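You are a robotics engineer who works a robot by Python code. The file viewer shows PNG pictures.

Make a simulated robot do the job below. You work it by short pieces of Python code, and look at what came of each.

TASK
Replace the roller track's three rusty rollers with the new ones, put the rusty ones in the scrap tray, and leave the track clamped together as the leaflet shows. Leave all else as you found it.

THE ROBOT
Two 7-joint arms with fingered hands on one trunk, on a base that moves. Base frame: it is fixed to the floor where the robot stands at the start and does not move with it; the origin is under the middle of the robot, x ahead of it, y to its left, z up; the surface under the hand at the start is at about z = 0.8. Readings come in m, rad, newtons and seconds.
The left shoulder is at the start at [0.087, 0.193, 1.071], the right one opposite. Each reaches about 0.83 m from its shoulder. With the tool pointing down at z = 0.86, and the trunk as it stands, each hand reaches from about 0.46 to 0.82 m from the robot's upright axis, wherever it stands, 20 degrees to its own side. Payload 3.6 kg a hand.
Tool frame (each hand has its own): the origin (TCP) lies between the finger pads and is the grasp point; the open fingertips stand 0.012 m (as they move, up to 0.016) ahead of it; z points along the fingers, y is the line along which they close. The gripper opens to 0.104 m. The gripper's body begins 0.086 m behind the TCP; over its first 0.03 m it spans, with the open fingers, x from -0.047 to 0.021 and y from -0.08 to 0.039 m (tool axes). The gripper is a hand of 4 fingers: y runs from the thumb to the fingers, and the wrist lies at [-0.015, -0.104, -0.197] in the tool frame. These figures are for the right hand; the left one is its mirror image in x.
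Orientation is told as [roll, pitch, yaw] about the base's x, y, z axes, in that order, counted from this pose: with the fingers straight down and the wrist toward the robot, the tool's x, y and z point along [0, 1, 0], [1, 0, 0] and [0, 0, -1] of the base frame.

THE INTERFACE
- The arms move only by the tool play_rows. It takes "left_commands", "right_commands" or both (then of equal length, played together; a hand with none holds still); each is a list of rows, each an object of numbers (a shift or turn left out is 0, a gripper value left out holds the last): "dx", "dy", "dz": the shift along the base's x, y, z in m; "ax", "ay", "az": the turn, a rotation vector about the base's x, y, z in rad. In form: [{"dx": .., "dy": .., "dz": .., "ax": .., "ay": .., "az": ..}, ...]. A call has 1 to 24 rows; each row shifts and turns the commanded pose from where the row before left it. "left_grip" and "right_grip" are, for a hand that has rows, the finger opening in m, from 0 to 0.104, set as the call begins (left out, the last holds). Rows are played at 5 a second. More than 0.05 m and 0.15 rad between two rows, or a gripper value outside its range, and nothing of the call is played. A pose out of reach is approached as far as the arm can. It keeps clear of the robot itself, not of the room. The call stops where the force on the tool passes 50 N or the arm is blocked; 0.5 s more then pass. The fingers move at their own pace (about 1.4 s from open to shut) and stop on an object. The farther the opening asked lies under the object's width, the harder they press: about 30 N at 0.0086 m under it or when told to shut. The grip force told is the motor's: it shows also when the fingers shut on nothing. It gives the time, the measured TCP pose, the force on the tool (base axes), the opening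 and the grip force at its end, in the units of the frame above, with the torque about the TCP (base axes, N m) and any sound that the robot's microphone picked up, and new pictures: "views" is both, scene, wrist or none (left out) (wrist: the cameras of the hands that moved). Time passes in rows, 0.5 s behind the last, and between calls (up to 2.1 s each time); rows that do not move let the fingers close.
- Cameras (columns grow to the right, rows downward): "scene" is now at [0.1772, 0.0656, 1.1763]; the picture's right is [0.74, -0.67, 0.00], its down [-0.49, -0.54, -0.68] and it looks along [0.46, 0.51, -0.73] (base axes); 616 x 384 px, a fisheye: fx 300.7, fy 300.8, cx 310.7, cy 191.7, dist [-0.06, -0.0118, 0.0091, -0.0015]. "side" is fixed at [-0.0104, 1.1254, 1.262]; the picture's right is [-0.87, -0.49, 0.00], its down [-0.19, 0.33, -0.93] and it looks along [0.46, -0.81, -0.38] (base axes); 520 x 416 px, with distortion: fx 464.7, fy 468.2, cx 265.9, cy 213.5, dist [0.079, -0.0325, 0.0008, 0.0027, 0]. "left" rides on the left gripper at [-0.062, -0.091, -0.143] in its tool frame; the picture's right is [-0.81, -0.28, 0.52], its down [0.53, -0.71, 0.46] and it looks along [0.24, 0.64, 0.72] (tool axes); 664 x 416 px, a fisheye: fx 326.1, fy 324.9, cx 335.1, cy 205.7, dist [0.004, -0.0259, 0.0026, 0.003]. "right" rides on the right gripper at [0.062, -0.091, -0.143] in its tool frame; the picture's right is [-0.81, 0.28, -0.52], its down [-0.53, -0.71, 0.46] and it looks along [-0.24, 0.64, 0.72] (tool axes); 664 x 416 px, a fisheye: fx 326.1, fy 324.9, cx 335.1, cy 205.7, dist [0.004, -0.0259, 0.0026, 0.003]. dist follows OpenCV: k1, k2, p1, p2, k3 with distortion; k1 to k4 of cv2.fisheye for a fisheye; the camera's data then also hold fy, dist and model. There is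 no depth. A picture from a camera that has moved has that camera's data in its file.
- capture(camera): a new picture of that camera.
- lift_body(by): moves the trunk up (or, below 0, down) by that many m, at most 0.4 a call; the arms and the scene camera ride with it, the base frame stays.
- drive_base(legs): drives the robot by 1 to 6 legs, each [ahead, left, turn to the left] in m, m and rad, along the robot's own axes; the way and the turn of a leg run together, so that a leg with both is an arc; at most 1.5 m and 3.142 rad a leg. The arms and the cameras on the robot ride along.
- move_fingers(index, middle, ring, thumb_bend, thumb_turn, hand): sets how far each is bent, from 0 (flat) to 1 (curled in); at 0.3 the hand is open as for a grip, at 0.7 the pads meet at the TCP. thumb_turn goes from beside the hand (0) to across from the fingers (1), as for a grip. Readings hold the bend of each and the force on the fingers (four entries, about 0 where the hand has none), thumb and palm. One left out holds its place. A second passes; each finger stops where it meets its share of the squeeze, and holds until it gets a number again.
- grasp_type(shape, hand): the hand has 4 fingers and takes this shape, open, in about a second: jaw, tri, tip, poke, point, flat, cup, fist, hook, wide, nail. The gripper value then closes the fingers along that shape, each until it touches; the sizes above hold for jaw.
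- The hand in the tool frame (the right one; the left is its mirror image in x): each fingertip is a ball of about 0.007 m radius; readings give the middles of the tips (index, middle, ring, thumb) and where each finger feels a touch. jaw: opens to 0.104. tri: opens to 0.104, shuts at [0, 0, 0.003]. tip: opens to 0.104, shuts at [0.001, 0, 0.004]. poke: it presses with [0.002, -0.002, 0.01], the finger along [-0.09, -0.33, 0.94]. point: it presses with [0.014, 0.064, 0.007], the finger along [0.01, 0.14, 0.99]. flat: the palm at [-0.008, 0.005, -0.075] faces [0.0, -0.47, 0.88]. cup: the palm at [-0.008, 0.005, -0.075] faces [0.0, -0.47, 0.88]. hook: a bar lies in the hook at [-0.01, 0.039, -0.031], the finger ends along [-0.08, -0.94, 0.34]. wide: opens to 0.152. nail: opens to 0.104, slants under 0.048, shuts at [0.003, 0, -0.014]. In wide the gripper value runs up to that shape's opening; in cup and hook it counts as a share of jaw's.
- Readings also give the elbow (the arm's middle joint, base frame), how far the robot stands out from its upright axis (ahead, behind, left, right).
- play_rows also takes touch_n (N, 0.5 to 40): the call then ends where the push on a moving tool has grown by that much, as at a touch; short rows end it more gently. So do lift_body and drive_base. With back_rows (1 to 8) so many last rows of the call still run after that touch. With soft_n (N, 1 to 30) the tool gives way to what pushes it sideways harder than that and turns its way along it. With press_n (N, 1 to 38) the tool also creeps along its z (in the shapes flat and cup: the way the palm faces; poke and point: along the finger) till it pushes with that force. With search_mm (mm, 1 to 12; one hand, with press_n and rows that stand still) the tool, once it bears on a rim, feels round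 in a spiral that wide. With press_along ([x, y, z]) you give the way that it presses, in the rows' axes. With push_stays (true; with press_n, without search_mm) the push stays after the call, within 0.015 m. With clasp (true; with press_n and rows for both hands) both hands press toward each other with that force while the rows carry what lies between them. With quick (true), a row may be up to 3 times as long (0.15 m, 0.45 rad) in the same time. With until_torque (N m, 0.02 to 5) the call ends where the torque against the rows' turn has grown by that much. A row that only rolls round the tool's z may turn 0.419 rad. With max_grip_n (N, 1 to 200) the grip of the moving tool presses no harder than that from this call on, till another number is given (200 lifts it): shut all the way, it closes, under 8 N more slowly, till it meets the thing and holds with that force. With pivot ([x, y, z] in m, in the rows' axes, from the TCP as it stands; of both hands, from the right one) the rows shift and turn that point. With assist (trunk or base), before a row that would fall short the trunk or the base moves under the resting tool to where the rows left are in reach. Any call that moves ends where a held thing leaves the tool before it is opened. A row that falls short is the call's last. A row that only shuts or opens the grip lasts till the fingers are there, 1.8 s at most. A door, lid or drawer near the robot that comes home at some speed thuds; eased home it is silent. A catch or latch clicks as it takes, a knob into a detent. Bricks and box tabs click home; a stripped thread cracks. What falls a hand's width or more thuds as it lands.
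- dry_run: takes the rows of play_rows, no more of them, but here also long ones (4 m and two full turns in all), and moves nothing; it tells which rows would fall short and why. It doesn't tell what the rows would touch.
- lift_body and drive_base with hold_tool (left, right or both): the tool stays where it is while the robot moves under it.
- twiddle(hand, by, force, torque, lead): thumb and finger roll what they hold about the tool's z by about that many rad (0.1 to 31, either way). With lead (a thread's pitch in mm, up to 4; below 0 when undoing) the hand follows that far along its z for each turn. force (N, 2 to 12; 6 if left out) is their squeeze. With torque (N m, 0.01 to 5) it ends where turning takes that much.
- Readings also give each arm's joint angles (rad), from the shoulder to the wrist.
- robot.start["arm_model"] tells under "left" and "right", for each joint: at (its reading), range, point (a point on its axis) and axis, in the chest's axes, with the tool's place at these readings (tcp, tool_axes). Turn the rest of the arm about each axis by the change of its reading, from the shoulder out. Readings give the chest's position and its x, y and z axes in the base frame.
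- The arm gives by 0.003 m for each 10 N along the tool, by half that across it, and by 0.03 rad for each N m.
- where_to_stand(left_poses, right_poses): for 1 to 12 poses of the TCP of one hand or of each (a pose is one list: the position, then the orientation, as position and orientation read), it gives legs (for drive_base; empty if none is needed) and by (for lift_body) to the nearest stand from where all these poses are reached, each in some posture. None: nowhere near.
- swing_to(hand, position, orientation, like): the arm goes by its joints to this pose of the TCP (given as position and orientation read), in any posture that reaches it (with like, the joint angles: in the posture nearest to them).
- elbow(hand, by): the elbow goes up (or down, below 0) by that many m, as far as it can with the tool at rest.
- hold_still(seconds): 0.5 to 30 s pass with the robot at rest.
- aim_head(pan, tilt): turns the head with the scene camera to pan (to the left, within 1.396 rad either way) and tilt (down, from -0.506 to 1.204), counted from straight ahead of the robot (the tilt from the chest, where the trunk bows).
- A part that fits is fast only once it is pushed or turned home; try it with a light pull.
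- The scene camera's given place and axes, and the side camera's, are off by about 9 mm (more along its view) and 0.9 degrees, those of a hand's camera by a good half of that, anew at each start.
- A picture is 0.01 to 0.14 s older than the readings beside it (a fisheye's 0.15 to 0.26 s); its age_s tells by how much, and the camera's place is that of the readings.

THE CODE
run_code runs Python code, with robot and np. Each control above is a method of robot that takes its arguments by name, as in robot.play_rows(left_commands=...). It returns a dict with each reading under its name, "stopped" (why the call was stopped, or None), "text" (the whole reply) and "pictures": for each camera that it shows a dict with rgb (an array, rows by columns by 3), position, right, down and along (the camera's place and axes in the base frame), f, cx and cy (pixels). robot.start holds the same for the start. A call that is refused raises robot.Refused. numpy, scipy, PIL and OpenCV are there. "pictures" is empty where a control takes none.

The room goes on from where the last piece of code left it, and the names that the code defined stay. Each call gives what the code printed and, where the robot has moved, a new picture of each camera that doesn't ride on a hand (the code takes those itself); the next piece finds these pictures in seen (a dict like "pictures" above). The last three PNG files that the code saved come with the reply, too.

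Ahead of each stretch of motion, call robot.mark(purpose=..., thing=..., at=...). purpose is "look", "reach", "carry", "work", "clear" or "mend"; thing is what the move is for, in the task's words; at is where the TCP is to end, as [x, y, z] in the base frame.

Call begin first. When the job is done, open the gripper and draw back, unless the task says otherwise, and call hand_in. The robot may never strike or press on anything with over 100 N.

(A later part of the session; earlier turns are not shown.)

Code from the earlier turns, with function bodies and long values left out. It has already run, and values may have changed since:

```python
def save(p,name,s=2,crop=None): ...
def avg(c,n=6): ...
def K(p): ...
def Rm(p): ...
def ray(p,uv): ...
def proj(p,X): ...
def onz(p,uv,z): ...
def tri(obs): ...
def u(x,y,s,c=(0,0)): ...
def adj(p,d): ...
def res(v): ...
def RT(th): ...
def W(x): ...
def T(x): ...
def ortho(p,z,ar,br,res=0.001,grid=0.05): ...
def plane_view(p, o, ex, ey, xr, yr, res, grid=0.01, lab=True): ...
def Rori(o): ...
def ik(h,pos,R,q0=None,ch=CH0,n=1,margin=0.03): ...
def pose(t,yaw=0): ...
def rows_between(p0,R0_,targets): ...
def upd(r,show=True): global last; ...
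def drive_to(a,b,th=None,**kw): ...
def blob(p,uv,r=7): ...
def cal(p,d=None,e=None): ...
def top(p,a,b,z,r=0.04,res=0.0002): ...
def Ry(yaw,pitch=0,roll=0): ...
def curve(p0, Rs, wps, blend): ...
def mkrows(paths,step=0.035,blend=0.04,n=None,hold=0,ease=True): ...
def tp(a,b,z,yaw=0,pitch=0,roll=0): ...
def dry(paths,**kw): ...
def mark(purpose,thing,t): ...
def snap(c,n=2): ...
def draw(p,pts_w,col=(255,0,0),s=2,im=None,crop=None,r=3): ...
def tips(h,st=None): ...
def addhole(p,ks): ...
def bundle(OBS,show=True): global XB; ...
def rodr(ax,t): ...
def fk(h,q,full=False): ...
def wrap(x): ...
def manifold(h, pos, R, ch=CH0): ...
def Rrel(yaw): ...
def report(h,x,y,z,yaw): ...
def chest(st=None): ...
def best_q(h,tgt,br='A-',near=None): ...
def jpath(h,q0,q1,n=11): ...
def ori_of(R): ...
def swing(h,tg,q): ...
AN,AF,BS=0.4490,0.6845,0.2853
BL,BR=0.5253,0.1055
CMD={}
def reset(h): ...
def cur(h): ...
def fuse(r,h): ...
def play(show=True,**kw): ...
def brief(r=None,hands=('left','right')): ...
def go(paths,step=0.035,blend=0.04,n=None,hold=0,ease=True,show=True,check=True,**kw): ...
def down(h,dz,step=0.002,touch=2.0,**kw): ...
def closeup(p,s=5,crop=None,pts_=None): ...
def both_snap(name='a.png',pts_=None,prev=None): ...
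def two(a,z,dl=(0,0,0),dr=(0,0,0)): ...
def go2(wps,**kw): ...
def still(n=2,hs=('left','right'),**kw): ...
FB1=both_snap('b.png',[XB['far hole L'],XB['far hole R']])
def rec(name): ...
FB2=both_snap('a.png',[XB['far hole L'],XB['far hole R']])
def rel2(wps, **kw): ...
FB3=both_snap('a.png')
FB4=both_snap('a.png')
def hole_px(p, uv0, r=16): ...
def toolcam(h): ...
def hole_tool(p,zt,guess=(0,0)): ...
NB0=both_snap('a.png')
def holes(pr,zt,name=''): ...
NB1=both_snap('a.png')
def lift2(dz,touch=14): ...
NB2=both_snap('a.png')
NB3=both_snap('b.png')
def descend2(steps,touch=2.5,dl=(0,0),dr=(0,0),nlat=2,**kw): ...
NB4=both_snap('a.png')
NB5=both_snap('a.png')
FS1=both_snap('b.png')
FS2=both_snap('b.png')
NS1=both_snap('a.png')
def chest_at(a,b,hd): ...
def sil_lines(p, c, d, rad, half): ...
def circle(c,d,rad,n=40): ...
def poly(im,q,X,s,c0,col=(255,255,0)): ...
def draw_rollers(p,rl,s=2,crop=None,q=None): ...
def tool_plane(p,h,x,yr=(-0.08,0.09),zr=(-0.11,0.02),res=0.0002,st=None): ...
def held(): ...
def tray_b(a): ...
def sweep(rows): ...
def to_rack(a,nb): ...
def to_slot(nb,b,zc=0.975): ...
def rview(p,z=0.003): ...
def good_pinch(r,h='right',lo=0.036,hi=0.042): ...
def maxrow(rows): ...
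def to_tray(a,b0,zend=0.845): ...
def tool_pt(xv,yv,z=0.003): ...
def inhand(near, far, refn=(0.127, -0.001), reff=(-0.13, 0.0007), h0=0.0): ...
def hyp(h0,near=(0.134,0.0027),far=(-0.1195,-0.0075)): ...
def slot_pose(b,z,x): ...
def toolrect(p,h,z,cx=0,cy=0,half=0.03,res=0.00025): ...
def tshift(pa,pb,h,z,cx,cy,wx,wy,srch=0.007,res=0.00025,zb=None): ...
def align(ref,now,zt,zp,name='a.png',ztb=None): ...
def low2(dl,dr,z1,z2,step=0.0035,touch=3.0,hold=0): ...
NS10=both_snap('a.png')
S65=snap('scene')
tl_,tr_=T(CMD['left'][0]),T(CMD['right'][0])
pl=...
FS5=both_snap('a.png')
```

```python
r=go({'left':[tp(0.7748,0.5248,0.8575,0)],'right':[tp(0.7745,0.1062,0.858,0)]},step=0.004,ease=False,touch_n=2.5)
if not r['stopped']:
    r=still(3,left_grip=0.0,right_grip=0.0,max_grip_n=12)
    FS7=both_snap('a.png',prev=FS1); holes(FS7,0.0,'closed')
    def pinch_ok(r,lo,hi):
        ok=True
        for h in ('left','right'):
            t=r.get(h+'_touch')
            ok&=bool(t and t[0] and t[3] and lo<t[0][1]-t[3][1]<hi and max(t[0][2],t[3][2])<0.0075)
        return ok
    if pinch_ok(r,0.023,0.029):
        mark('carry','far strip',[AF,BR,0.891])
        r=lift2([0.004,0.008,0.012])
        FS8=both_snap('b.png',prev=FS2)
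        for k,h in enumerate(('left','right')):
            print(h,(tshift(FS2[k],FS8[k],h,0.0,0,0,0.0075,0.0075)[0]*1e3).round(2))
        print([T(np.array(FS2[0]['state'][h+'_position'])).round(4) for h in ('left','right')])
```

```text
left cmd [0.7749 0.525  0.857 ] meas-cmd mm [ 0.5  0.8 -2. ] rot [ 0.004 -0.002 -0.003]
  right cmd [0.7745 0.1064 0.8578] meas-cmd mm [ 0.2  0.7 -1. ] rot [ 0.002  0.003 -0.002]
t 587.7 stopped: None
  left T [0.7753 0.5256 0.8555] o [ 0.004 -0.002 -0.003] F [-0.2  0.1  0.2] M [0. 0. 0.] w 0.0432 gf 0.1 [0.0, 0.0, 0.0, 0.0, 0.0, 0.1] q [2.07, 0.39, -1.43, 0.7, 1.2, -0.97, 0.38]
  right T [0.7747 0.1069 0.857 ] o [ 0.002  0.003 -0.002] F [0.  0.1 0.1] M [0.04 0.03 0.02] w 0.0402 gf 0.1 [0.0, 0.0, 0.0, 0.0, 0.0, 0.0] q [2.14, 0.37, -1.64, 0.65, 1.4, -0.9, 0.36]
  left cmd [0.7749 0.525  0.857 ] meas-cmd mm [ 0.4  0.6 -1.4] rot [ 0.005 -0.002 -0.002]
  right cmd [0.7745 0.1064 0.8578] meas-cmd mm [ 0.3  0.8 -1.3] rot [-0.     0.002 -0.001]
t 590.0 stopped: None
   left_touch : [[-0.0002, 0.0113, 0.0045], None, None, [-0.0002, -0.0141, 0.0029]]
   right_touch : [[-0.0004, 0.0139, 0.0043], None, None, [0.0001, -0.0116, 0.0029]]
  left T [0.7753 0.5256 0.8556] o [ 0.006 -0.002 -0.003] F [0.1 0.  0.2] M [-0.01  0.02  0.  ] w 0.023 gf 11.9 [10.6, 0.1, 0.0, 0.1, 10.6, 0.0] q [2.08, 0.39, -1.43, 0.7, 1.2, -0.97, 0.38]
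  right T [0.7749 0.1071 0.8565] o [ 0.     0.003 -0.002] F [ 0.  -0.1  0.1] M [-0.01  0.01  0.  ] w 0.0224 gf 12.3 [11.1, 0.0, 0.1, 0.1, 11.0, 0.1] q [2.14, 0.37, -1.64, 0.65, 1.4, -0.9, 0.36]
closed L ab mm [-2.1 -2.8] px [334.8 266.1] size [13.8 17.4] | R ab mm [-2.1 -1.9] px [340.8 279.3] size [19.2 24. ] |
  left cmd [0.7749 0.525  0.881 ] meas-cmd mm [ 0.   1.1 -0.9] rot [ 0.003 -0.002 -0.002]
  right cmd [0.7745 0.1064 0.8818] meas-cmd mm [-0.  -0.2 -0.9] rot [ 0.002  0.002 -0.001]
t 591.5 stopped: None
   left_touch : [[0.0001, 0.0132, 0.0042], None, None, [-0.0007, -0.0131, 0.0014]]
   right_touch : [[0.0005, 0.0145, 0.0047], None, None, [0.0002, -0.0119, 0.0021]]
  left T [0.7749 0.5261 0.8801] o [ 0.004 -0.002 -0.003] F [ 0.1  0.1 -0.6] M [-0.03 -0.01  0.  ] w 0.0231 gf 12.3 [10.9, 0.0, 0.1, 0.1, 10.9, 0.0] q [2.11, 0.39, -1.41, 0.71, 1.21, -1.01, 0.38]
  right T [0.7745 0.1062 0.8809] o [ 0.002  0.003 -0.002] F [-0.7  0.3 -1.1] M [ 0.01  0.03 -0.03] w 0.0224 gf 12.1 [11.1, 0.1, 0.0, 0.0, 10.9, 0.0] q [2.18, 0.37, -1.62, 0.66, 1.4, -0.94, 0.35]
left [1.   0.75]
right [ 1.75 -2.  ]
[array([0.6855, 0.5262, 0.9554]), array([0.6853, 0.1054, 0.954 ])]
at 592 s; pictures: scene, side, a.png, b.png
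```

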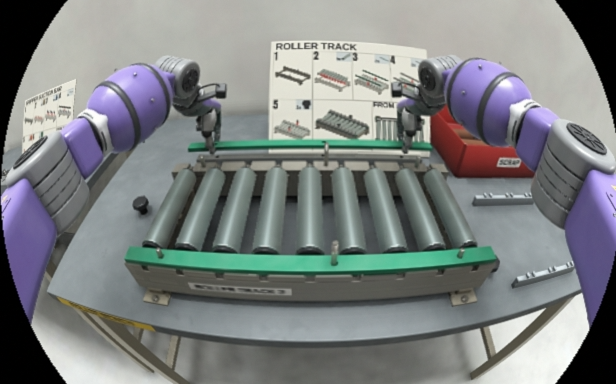

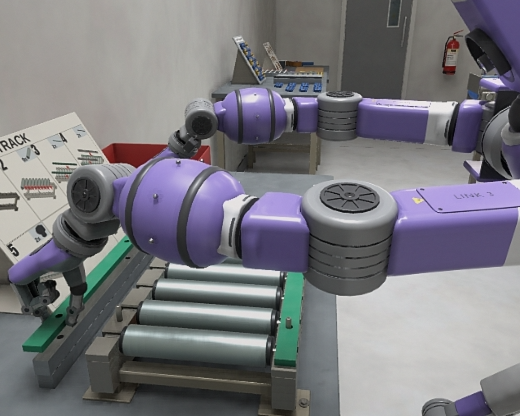

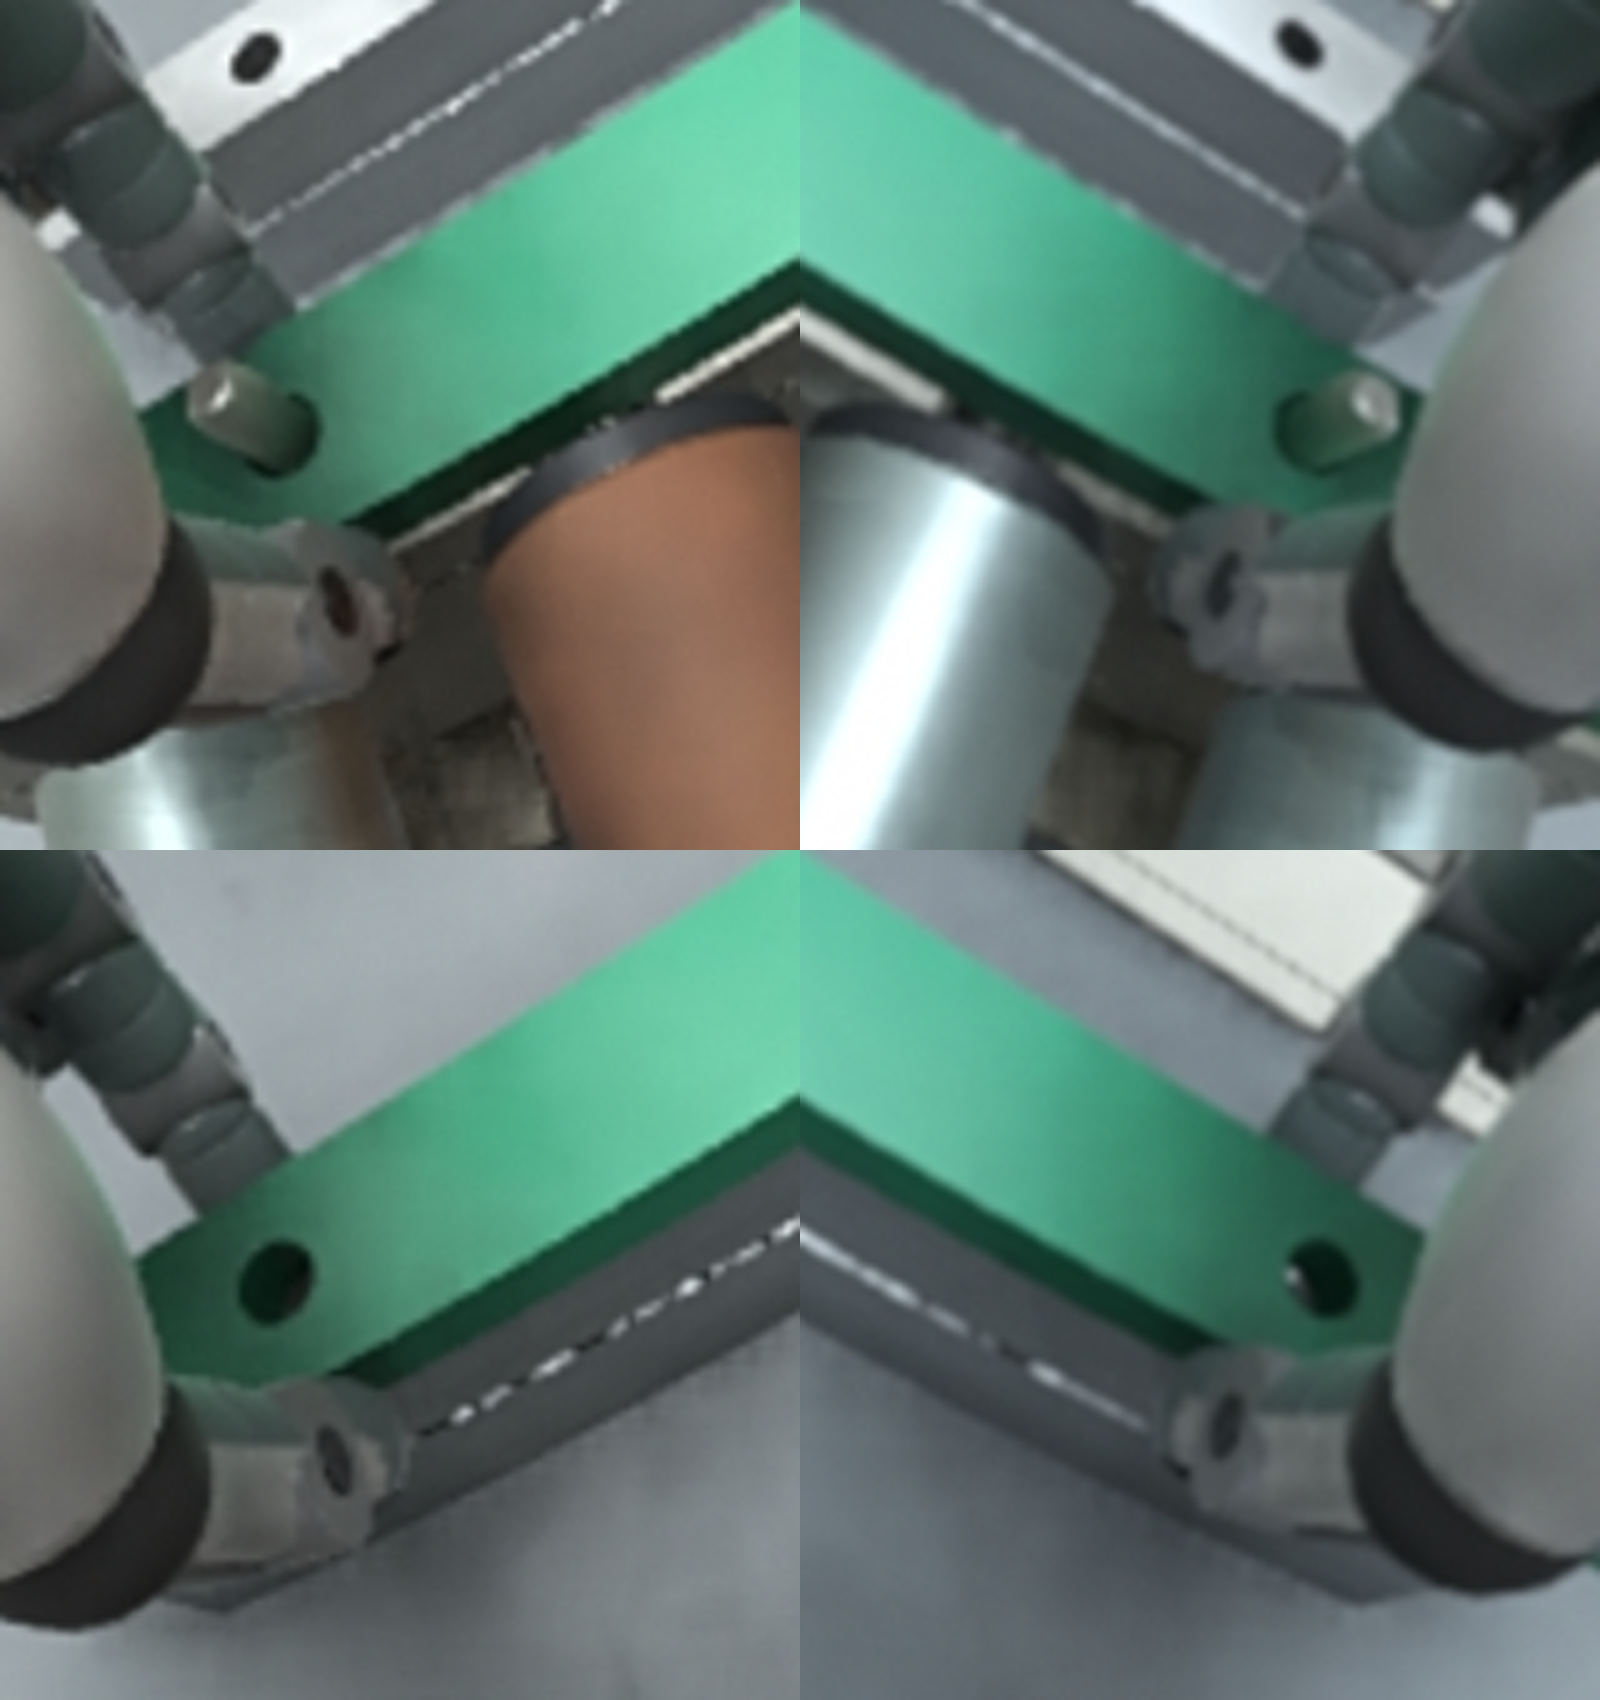

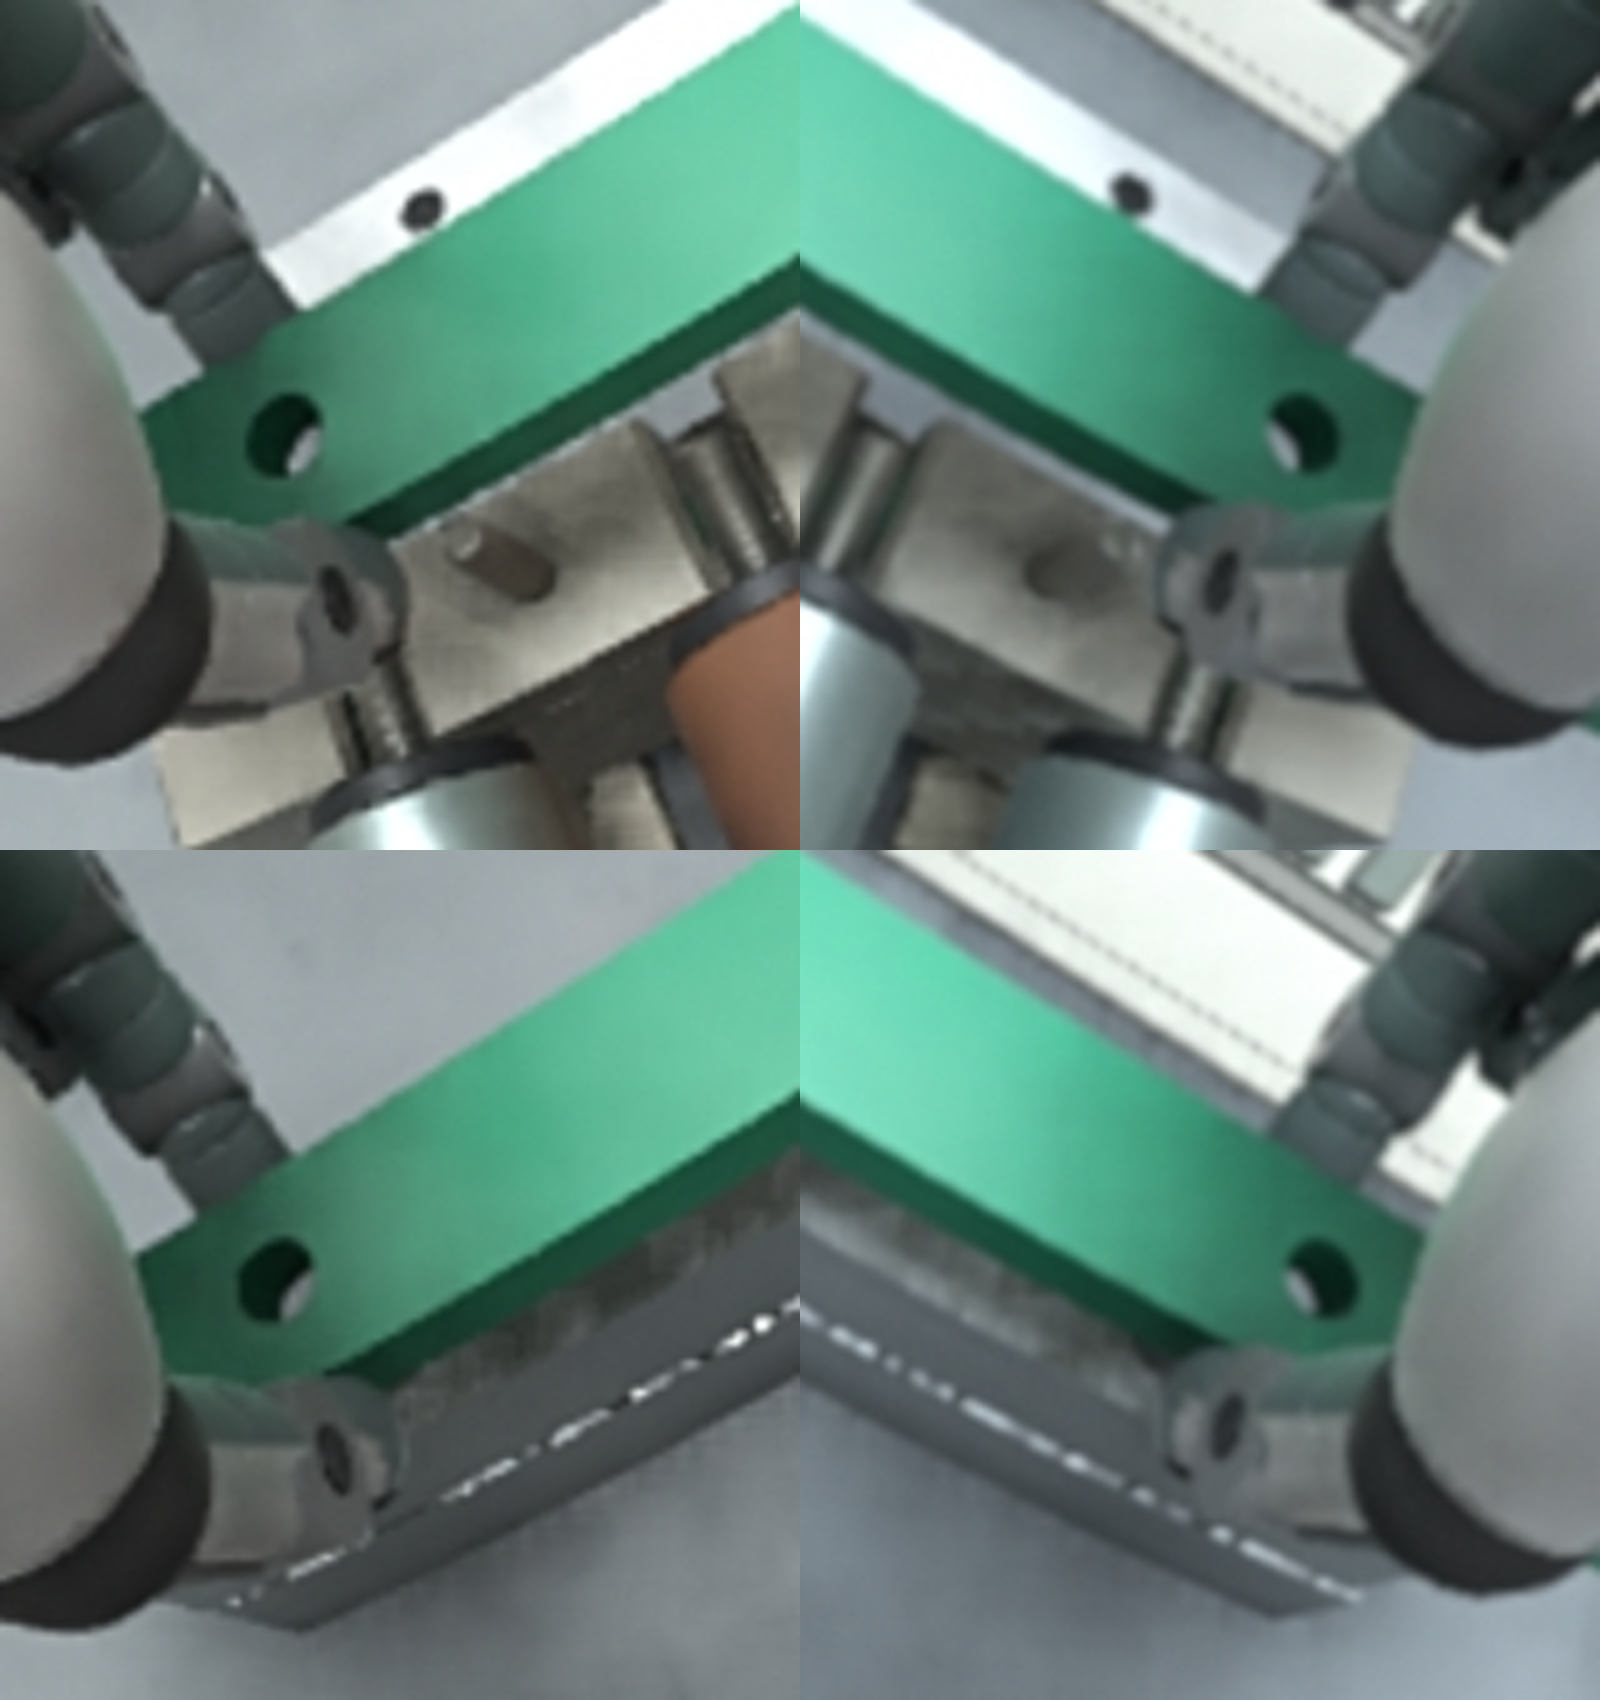

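```python
pl={'left':[tp(0.7749,0.525,0.93,0),tp(0.74,0.5252,0.966,0),tp(0.6844,0.5252,0.966,0),tp(0.6844,0.5252,0.953,0)],
    'right':[tp(0.7745,0.1064,0.93,0),tp(0.74,0.1066,0.966,0),tp(0.6834,0.1066,0.966,0),tp(0.6834,0.1066,0.953,0)]}
r=go(pl,step=0.02,blend=0.02,hold=2)
FS9=both_snap('b.png',prev=FS2)
o=align(FS2,FS9,0.0,0.073,ztb=-0.001)
S66=snap('scene'); save(S66,'c.png',8,(270,110,390,190))
```

```text
left cmd [0.6844 0.5252 0.953 ] meas-cmd mm [ 0.1  0.7 -0.4] rot [ 0.006 -0.002 -0.003]
  right cmd [0.6834 0.1066 0.953 ] meas-cmd mm [-0.4 -0.  -0.8] rot [ 0.002  0.003 -0.002]
t 594.5 stopped: None
   left_touch : [[0.0002, 0.0127, 0.004], None, None, [0.0002, -0.0128, 0.0023]]
   right_touch : [[0.0001, 0.0141, 0.0035], None, None, [0.0, -0.0107, 0.003]]
  left T [0.6845 0.5259 0.9526] o [ 0.006 -0.002 -0.003] F [ 0.  -0.6 -0.4] M [ 0.02  0.01 -0.02] w 0.0231 gf 12.1 [10.7, 0.0, 0.0, 0.1, 10.9, 0.0] q [2.22, 0.72, -1.42, 1.39, 1.17, -1.26, 0.7]
  right T [0.683  0.1066 0.9522] o [ 0.002  0.003 -0.002] F [-0.1  0.1 -0.8] M [ 0.01 -0.01 -0.02] w 0.0224 gf 11.5 [11.3, 0.1, 0.0, 0.0, 10.9, 0.0] q [2.4, 0.72, -1.7, 1.38, 1.32, -1.12, 0.73]
left hole shift [0.25 0.  ] 0.99 rail shift [0.75 0.  ] 0.98 => move (a,b) mm [0.5 0. ]
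right hole shift [ 1.  -1.5] 0.99 rail shift [ 2.  -1.5] 0.96 => move (a,b) mm [1. 0.]
at 595 s; pictures: scene, side, b.png, a.png, c.png
```

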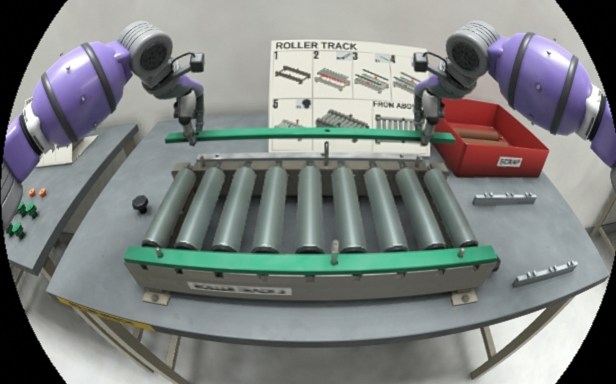

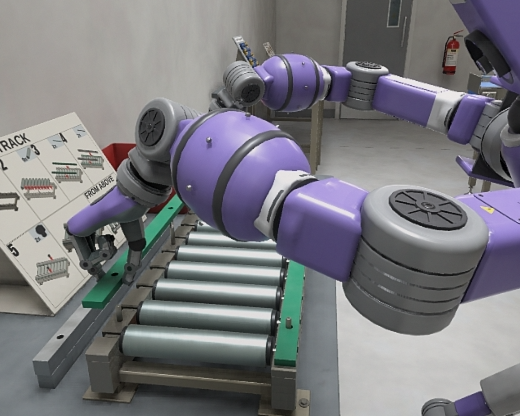

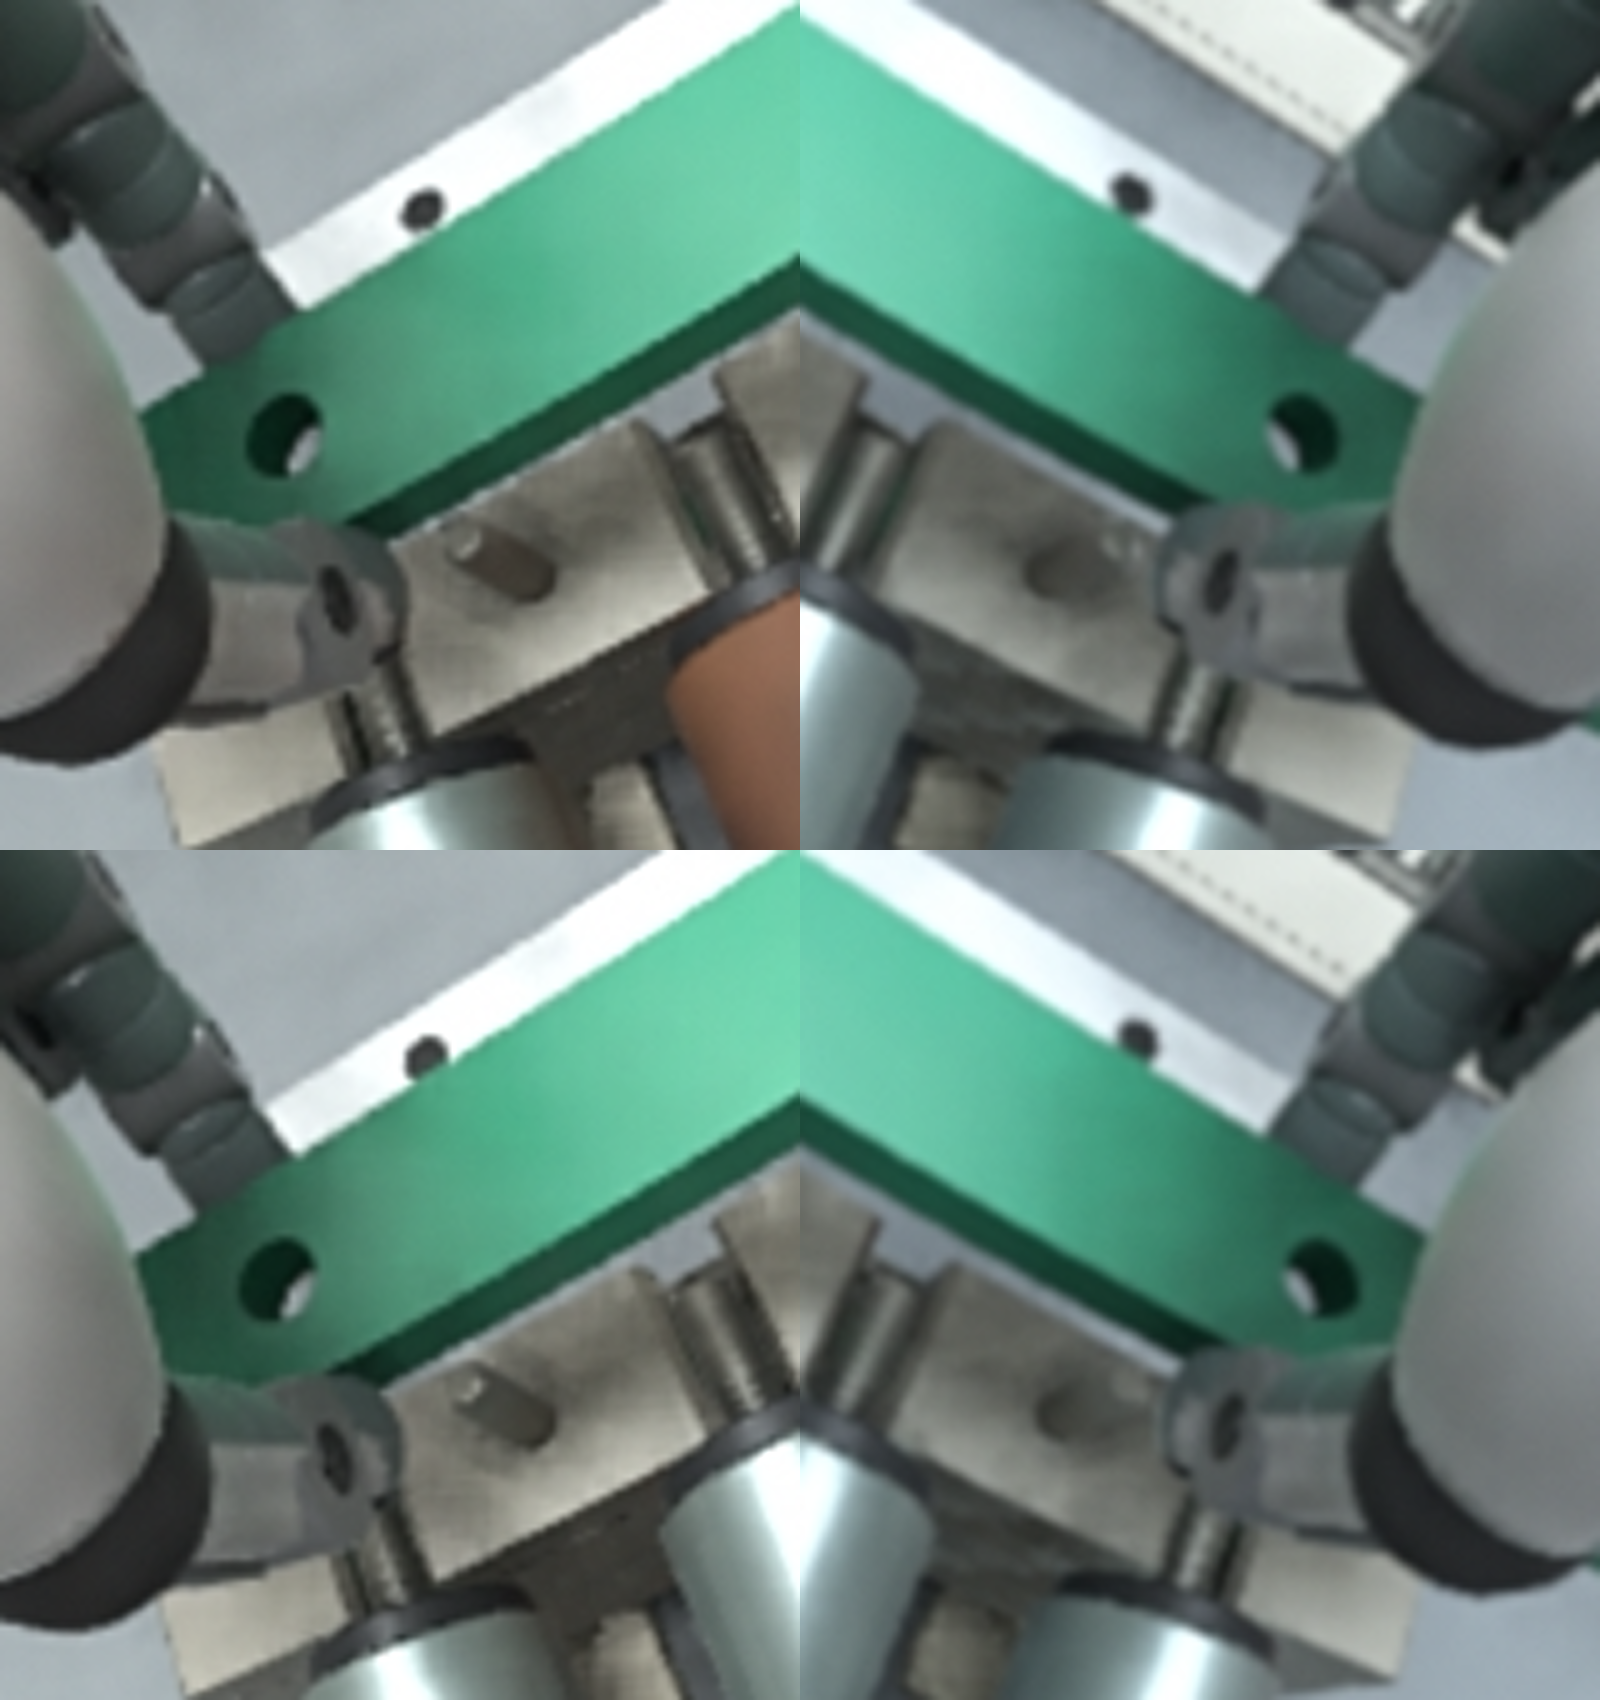

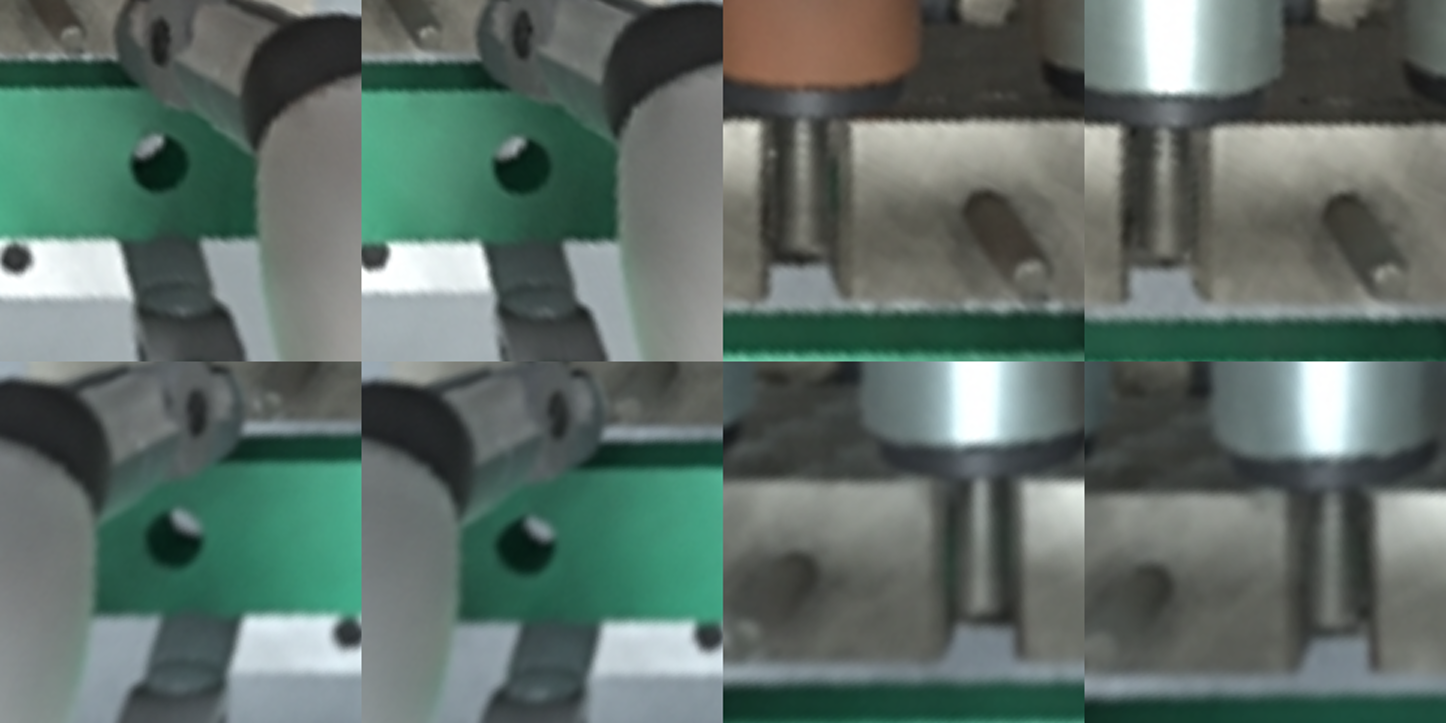

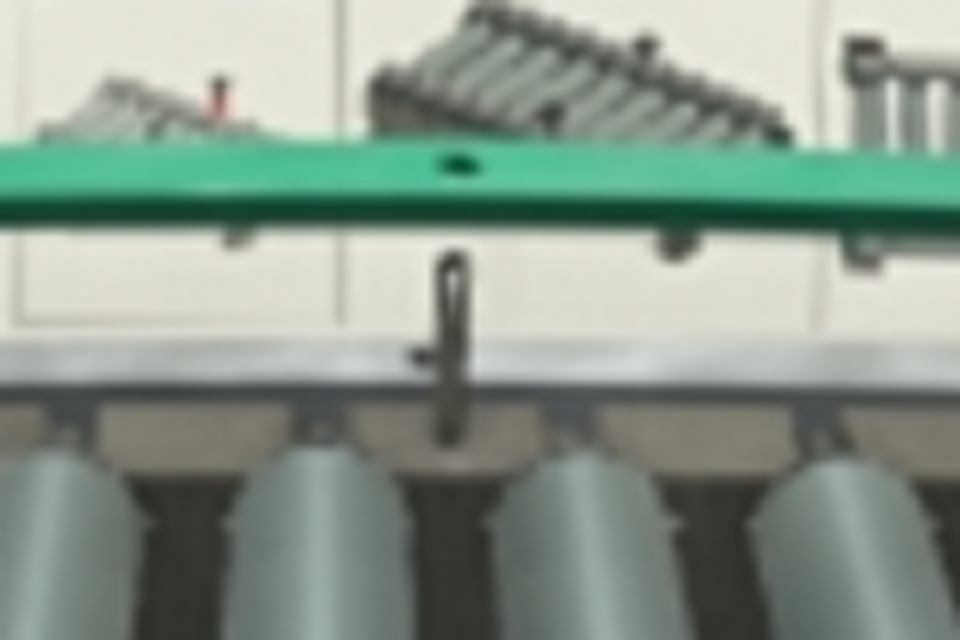

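```python
r=low2((0.0002,0.0001),(0.0005,0.0001),0.948,0.887)
FS10=both_snap('a.png',prev=FS1)
```

```text
left cmd [0.6846 0.5253 0.8912] meas-cmd mm [0.8 1.  0. ] rot [ 0.003 -0.004 -0.001]
  right cmd [0.6839 0.1067 0.8906] meas-cmd mm [-1.3  1.2 -0. ] rot [ 0.002  0.003 -0.002]
t 599.0 stopped: stopped in row 19 (left hand): the force on the tool changed by as much as was asked; the commanded pose now lies on the row's line, as far along as the tool got
   left_touch : [[0.0002, 0.0131, 0.0053], None, None, [-0.0005, -0.0132, 0.0034]]
   right_touch : [[-0.0008, 0.0139, 0.0044], None, None, [0.0006, -0.0122, 0.0029]]
  left T [0.6854 0.5263 0.8912] o [ 0.003 -0.004 -0.001] F [1.5 0.2 1.9] M [ 0.03 -0.02  0.02] w 0.0222 gf 12.6 [12.8, 0.0, 0.1, 0.1, 10.6, 0.0] q [2.1, 0.74, -1.43, 1.42, 1.08, -1.17, 0.75]
  right T [0.6826 0.1079 0.8906] o [ 0.002  0.003 -0.002] F [-0.4  0.2  1.4] M [-0.02 -0.07 -0.01] w 0.0224 gf 11.9 [11.4, 0.0, 0.0, 0.0, 11.9, 0.0] q [2.28, 0.73, -1.72, 1.41, 1.22, -1.03, 0.8]
at 599 s; pictures: scene, side, a.png
```

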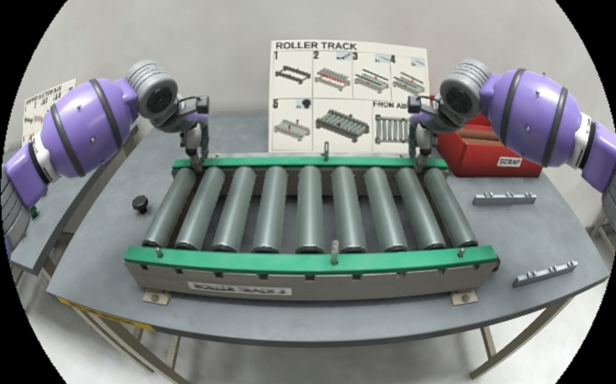

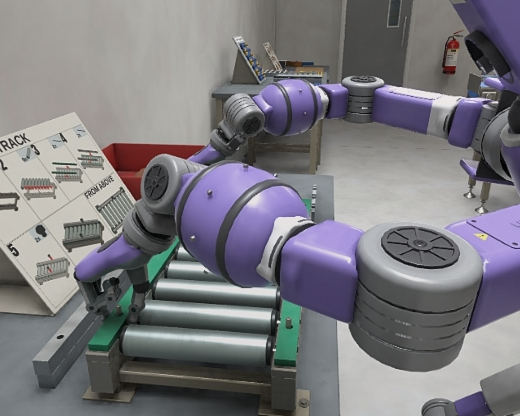

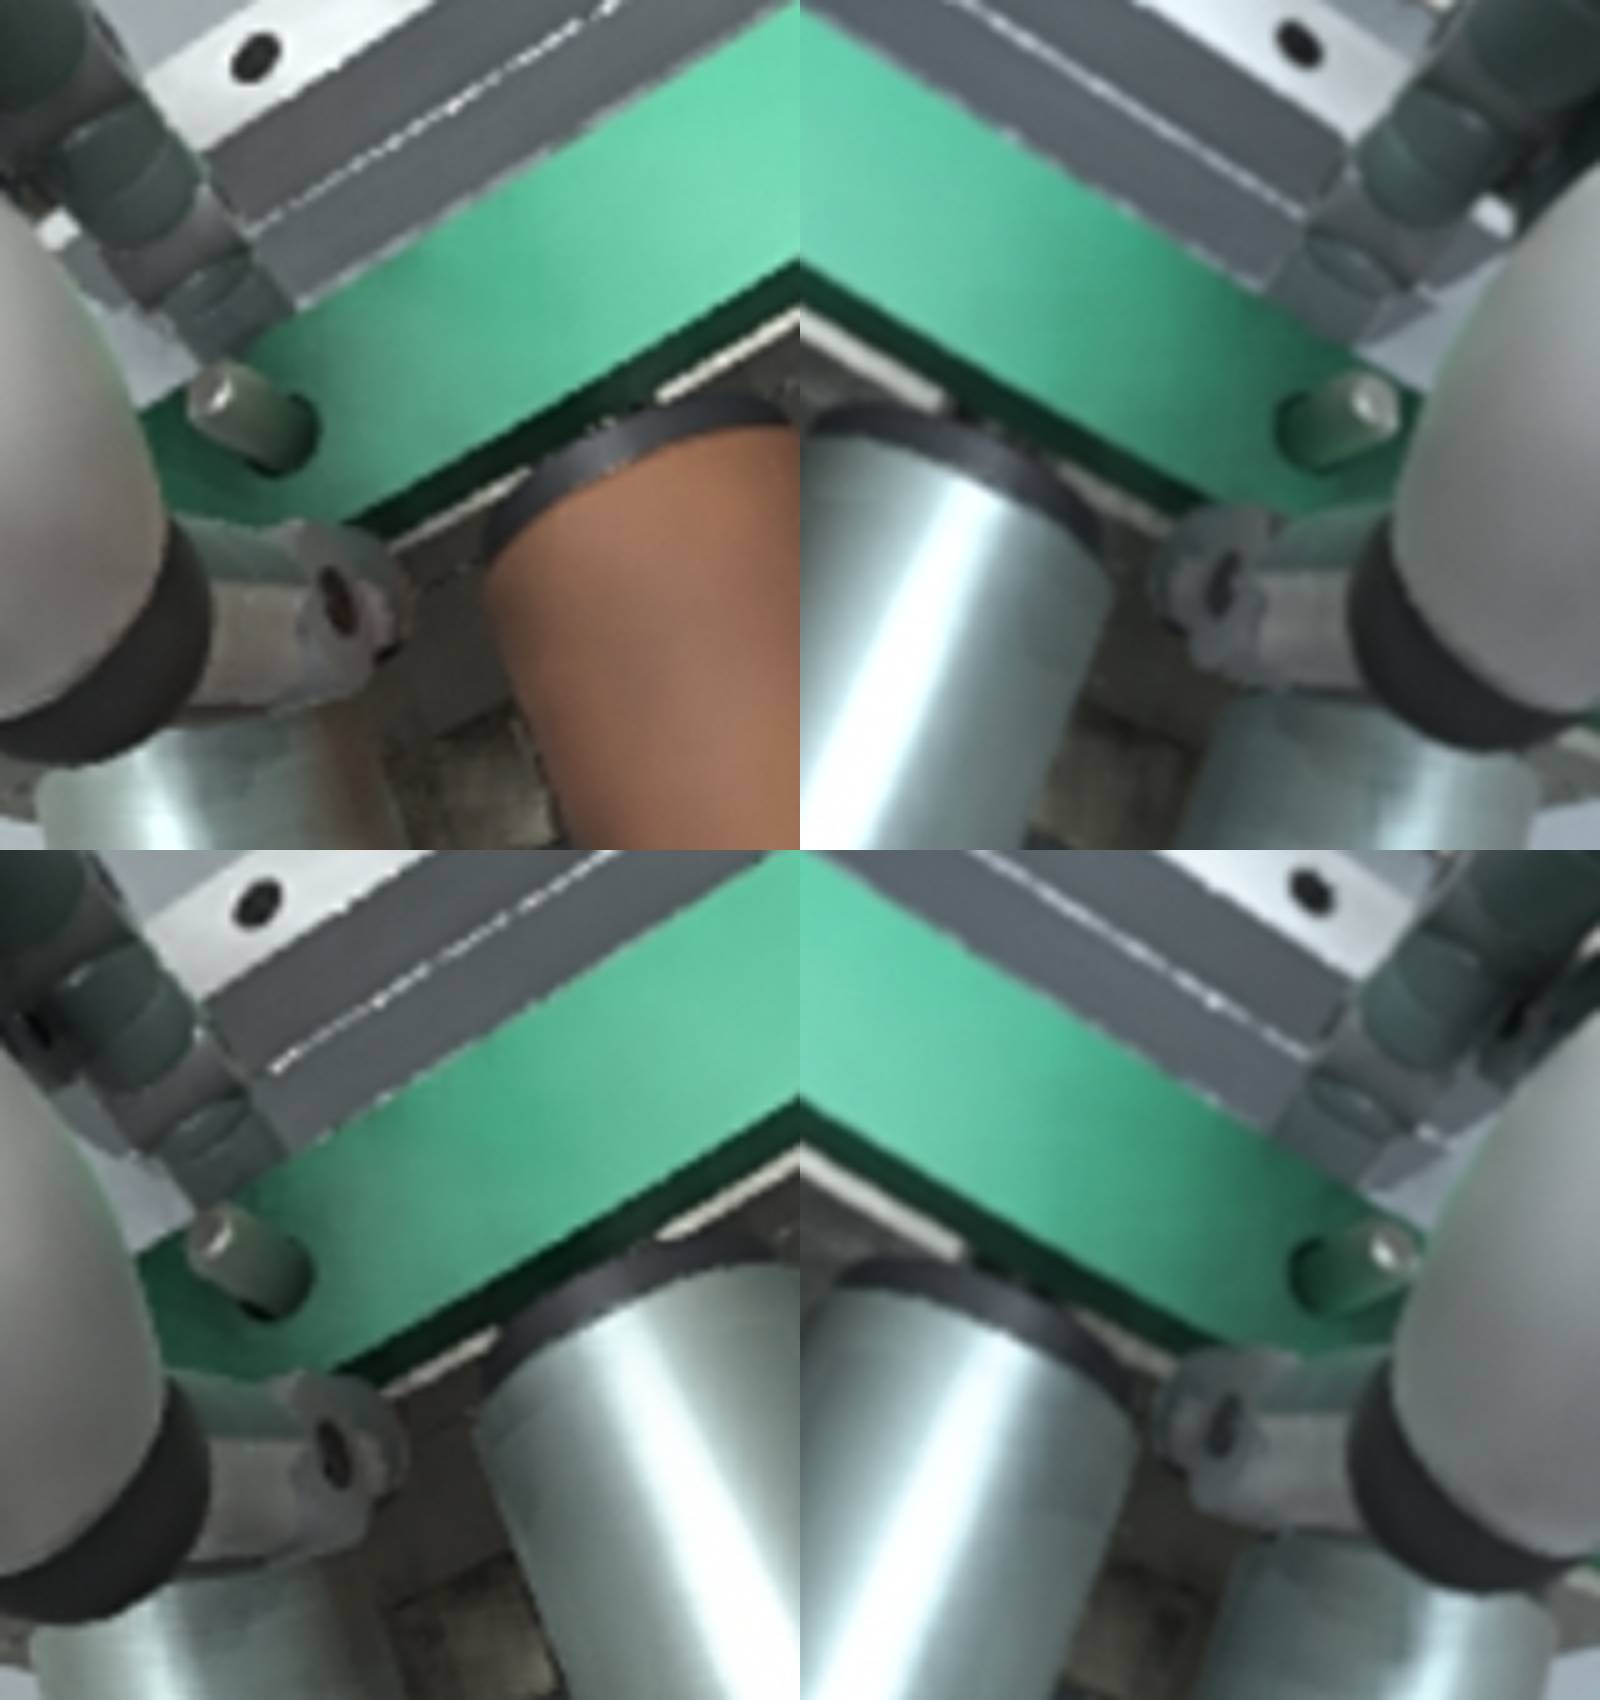

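```python
mark('clear','far strip',[AF,BR,0.93])
r=still(2,left_grip=0.042,right_grip=0.042)
mark('reach','near bar',[0.777,BR,0.841])
tl_,tr_=T(CMD['left'][0]),T(CMD['right'][0])
pl={'left':[tp(tl_[0],tl_[1],0.935,0),tp(0.7762,0.5246,0.935,0),tp(0.7762,0.5246,0.868,0)],
    'right':[tp(tr_[0],tr_[1],0.935,0),tp(0.7772,0.1052,0.935,0),tp(0.7772,0.1052,0.868,0)]}
r=go(pl,step=0.022,blend=0.02,hold=2)
NB6=both_snap('a.png'); holes(NB6,0.020,'hover')
for nm,pr in (('NB0',NB0),('NB1',NB1),('NB2',NB2),('NB3',NB3),('NB4',NB4),('NB5',NB5),('FB1',FB1),('FB2',FB2),('FB3',FB3),('FB4',FB4)):
    try:
        holes(pr,-0.007,nm); s=pr[0]['state']; print('    ',T(np.array(s['left_position'])).round(4),T(np.array(s['right_position'])).round(4),s['left_gripper_width'],s['right_gripper_width'])
    except Exception as e: print(nm,e)
```

```text
left cmd [0.6846 0.5254 0.8907] meas-cmd mm [ 0.2  0.6 -2.2] rot [ 0.005 -0.003 -0.001]
  right cmd [0.6836 0.107  0.8906] meas-cmd mm [-1.3  1.2 -0.2] rot [ 0.     0.003 -0.002]
t 600.6 stopped: None
  left T [0.6848 0.5259 0.889 ] o [ 0.005 -0.003 -0.001] F [ 0.2 -0.   0.6] M [ 0.01 -0.    0.  ] w 0.0439 gf 0.0 [0.1, 0.1, 0.0, 0.0, 0.0, 0.1] q [2.1, 0.74, -1.43, 1.42, 1.08, -1.17, 0.75]
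  right T [0.6826 0.1079 0.8904] o [ 0.     0.003 -0.002] F [-0.1 -0.1  0.4] M [ 0.02 -0.01  0.  ] w 0.0423 gf 0.0 [0.1, 0.0, 0.1, 0.0, 0.1, 0.1] q [2.28, 0.73, -1.72, 1.41, 1.22, -1.03, 0.8]
  left cmd [0.7763 0.5247 0.8679] meas-cmd mm [ 0.3  0.3 -0.6] rot [ 0.003 -0.003 -0.001]
  right cmd [0.7773 0.1053 0.8676] meas-cmd mm [ 0.6  0.4 -1.7] rot [ 0.     0.003 -0.002]
t 603.7 stopped: None
  left T [0.7765 0.5249 0.8674] o [ 0.003 -0.003 -0.001] F [-0.  -0.  -0.4] M [-0.02 -0.03  0.01] w 0.0439 gf 0.1 [0.0, 0.0, 0.0, 0.0, 0.1, 0.0] q [2.08, 0.38, -1.39, 0.7, 1.18, -1.0, 0.37]
  right T [0.7778 0.1056 0.8663] o [ 0.     0.003 -0.002] F [-0.   0.1  0.3] M [-0.02  0.02  0.  ] w 0.0423 gf 0.0 [0.0, 0.0, 0.1, 0.0, 0.0, 0.1] q [2.15, 0.36, -1.62, 0.62, 1.41, -0.92, 0.33]
hover L ab mm [-1.3 -1.9] px [350.8 276.1] size [12.8 16.1] | R ab mm [-1.6  0.4] px [320.3 286.1] size [12.4 15.6] |
NB0 L ab mm [-1.8 -2.1] px [326.6 262.3] size [14.  18.4] | R ab mm [-1.5  0.6] px [344.2 272.6] size [13.2 17.4] |
     [0.4482 0.524  0.9082] [0.4491 0.1044 0.9085] 0.0404 0.0394
NB1 L ab mm [-2.6 -1.8] px [326.5 263.6] size [14.1 18.7] | R ab mm [-3.   0.8] px [343.1 274.8] size [13.4 17.7] |
     [0.4485 0.524  0.908 ] [0.4494 0.1044 0.9087] 0.016 0.0131
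NB2 L ab mm [-2.6 -1.9] px [326.6 263.7] size [13.8 18.3] | R ab mm [-3.1  0.9] px [343.  274.9] size [13.2 17.1] |
     [0.45   0.5254 0.9562] [0.4495 0.1045 0.9582] 0.016 0.0125
NB3 L ab mm [-2.5 -2. ] px [326.8 263.4] size [13.6 18.3] | R ab mm [-2.8  0.9] px [343.1 274.4] size [12.7 17.1] |
     [0.7756 0.5253 0.852 ] [0.7757 0.1049 0.8509] 0.016 0.0133
NB4 L ab mm [-2.5 -2. ] px [326.8 263.4] size [13.7 18.2] | R ab mm [-2.8  0.9] px [343.1 274.3] size [12.9 17.2] |
     [0.7779 0.5251 0.8405] [0.7781 0.1054 0.8411] 0.016 0.0133
NB5 L ab mm [-3.2 -1.8] px [326.8 264.7] size [13.8 18.4] | R ab mm [-3.3  1.5] px [342.  274.7] size [13.2 17.3] |
     [0.7779 0.5251 0.8404] [0.778  0.1055 0.8411] 0.0419 0.0427
FB1 L ab mm [-1.4 -3. ] px [327.8 260.7] size [13.5 18.2] | R ab mm [-0.4 -1.8] px [348.2 273.1] size [12.9 17.1] |
     [0.6849 0.5249 0.9076] [0.6847 0.1048 0.9074] 0.0167 0.015
FB2 L ab mm [-1.5 -3.5] px [328.5 260.6] size [13.7 18.3] | R ab mm [-0.3 -2. ] px [348.6 273. ] size [12.9 17. ] |
     [0.6859 0.5248 0.9652] [0.6854 0.1046 0.9636] 0.0165 0.015
FB3 L ab mm [-1.8 -2.4] px [327. 262.] size [13.8 18.2] | R ab mm [-0.3 -1.9] px [348.4 273. ] size [12.8 17.3] |
     [0.7768 0.5241 0.8157] [0.7766 0.1055 0.816 ] 0.0165 0.0149
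FB4 L ab mm [-2.2 -2.3] px [327.1 262.6] size [14.  18.1] | R ab mm [-0.8 -1.6] px [347.8 273.5] size [12.9 17.4] |
     [0.7768 0.524  0.8157] [0.7765 0.1056 0.816 ] 0.0404 0.0395
at 604 s; pictures: scene, side, a.png
```

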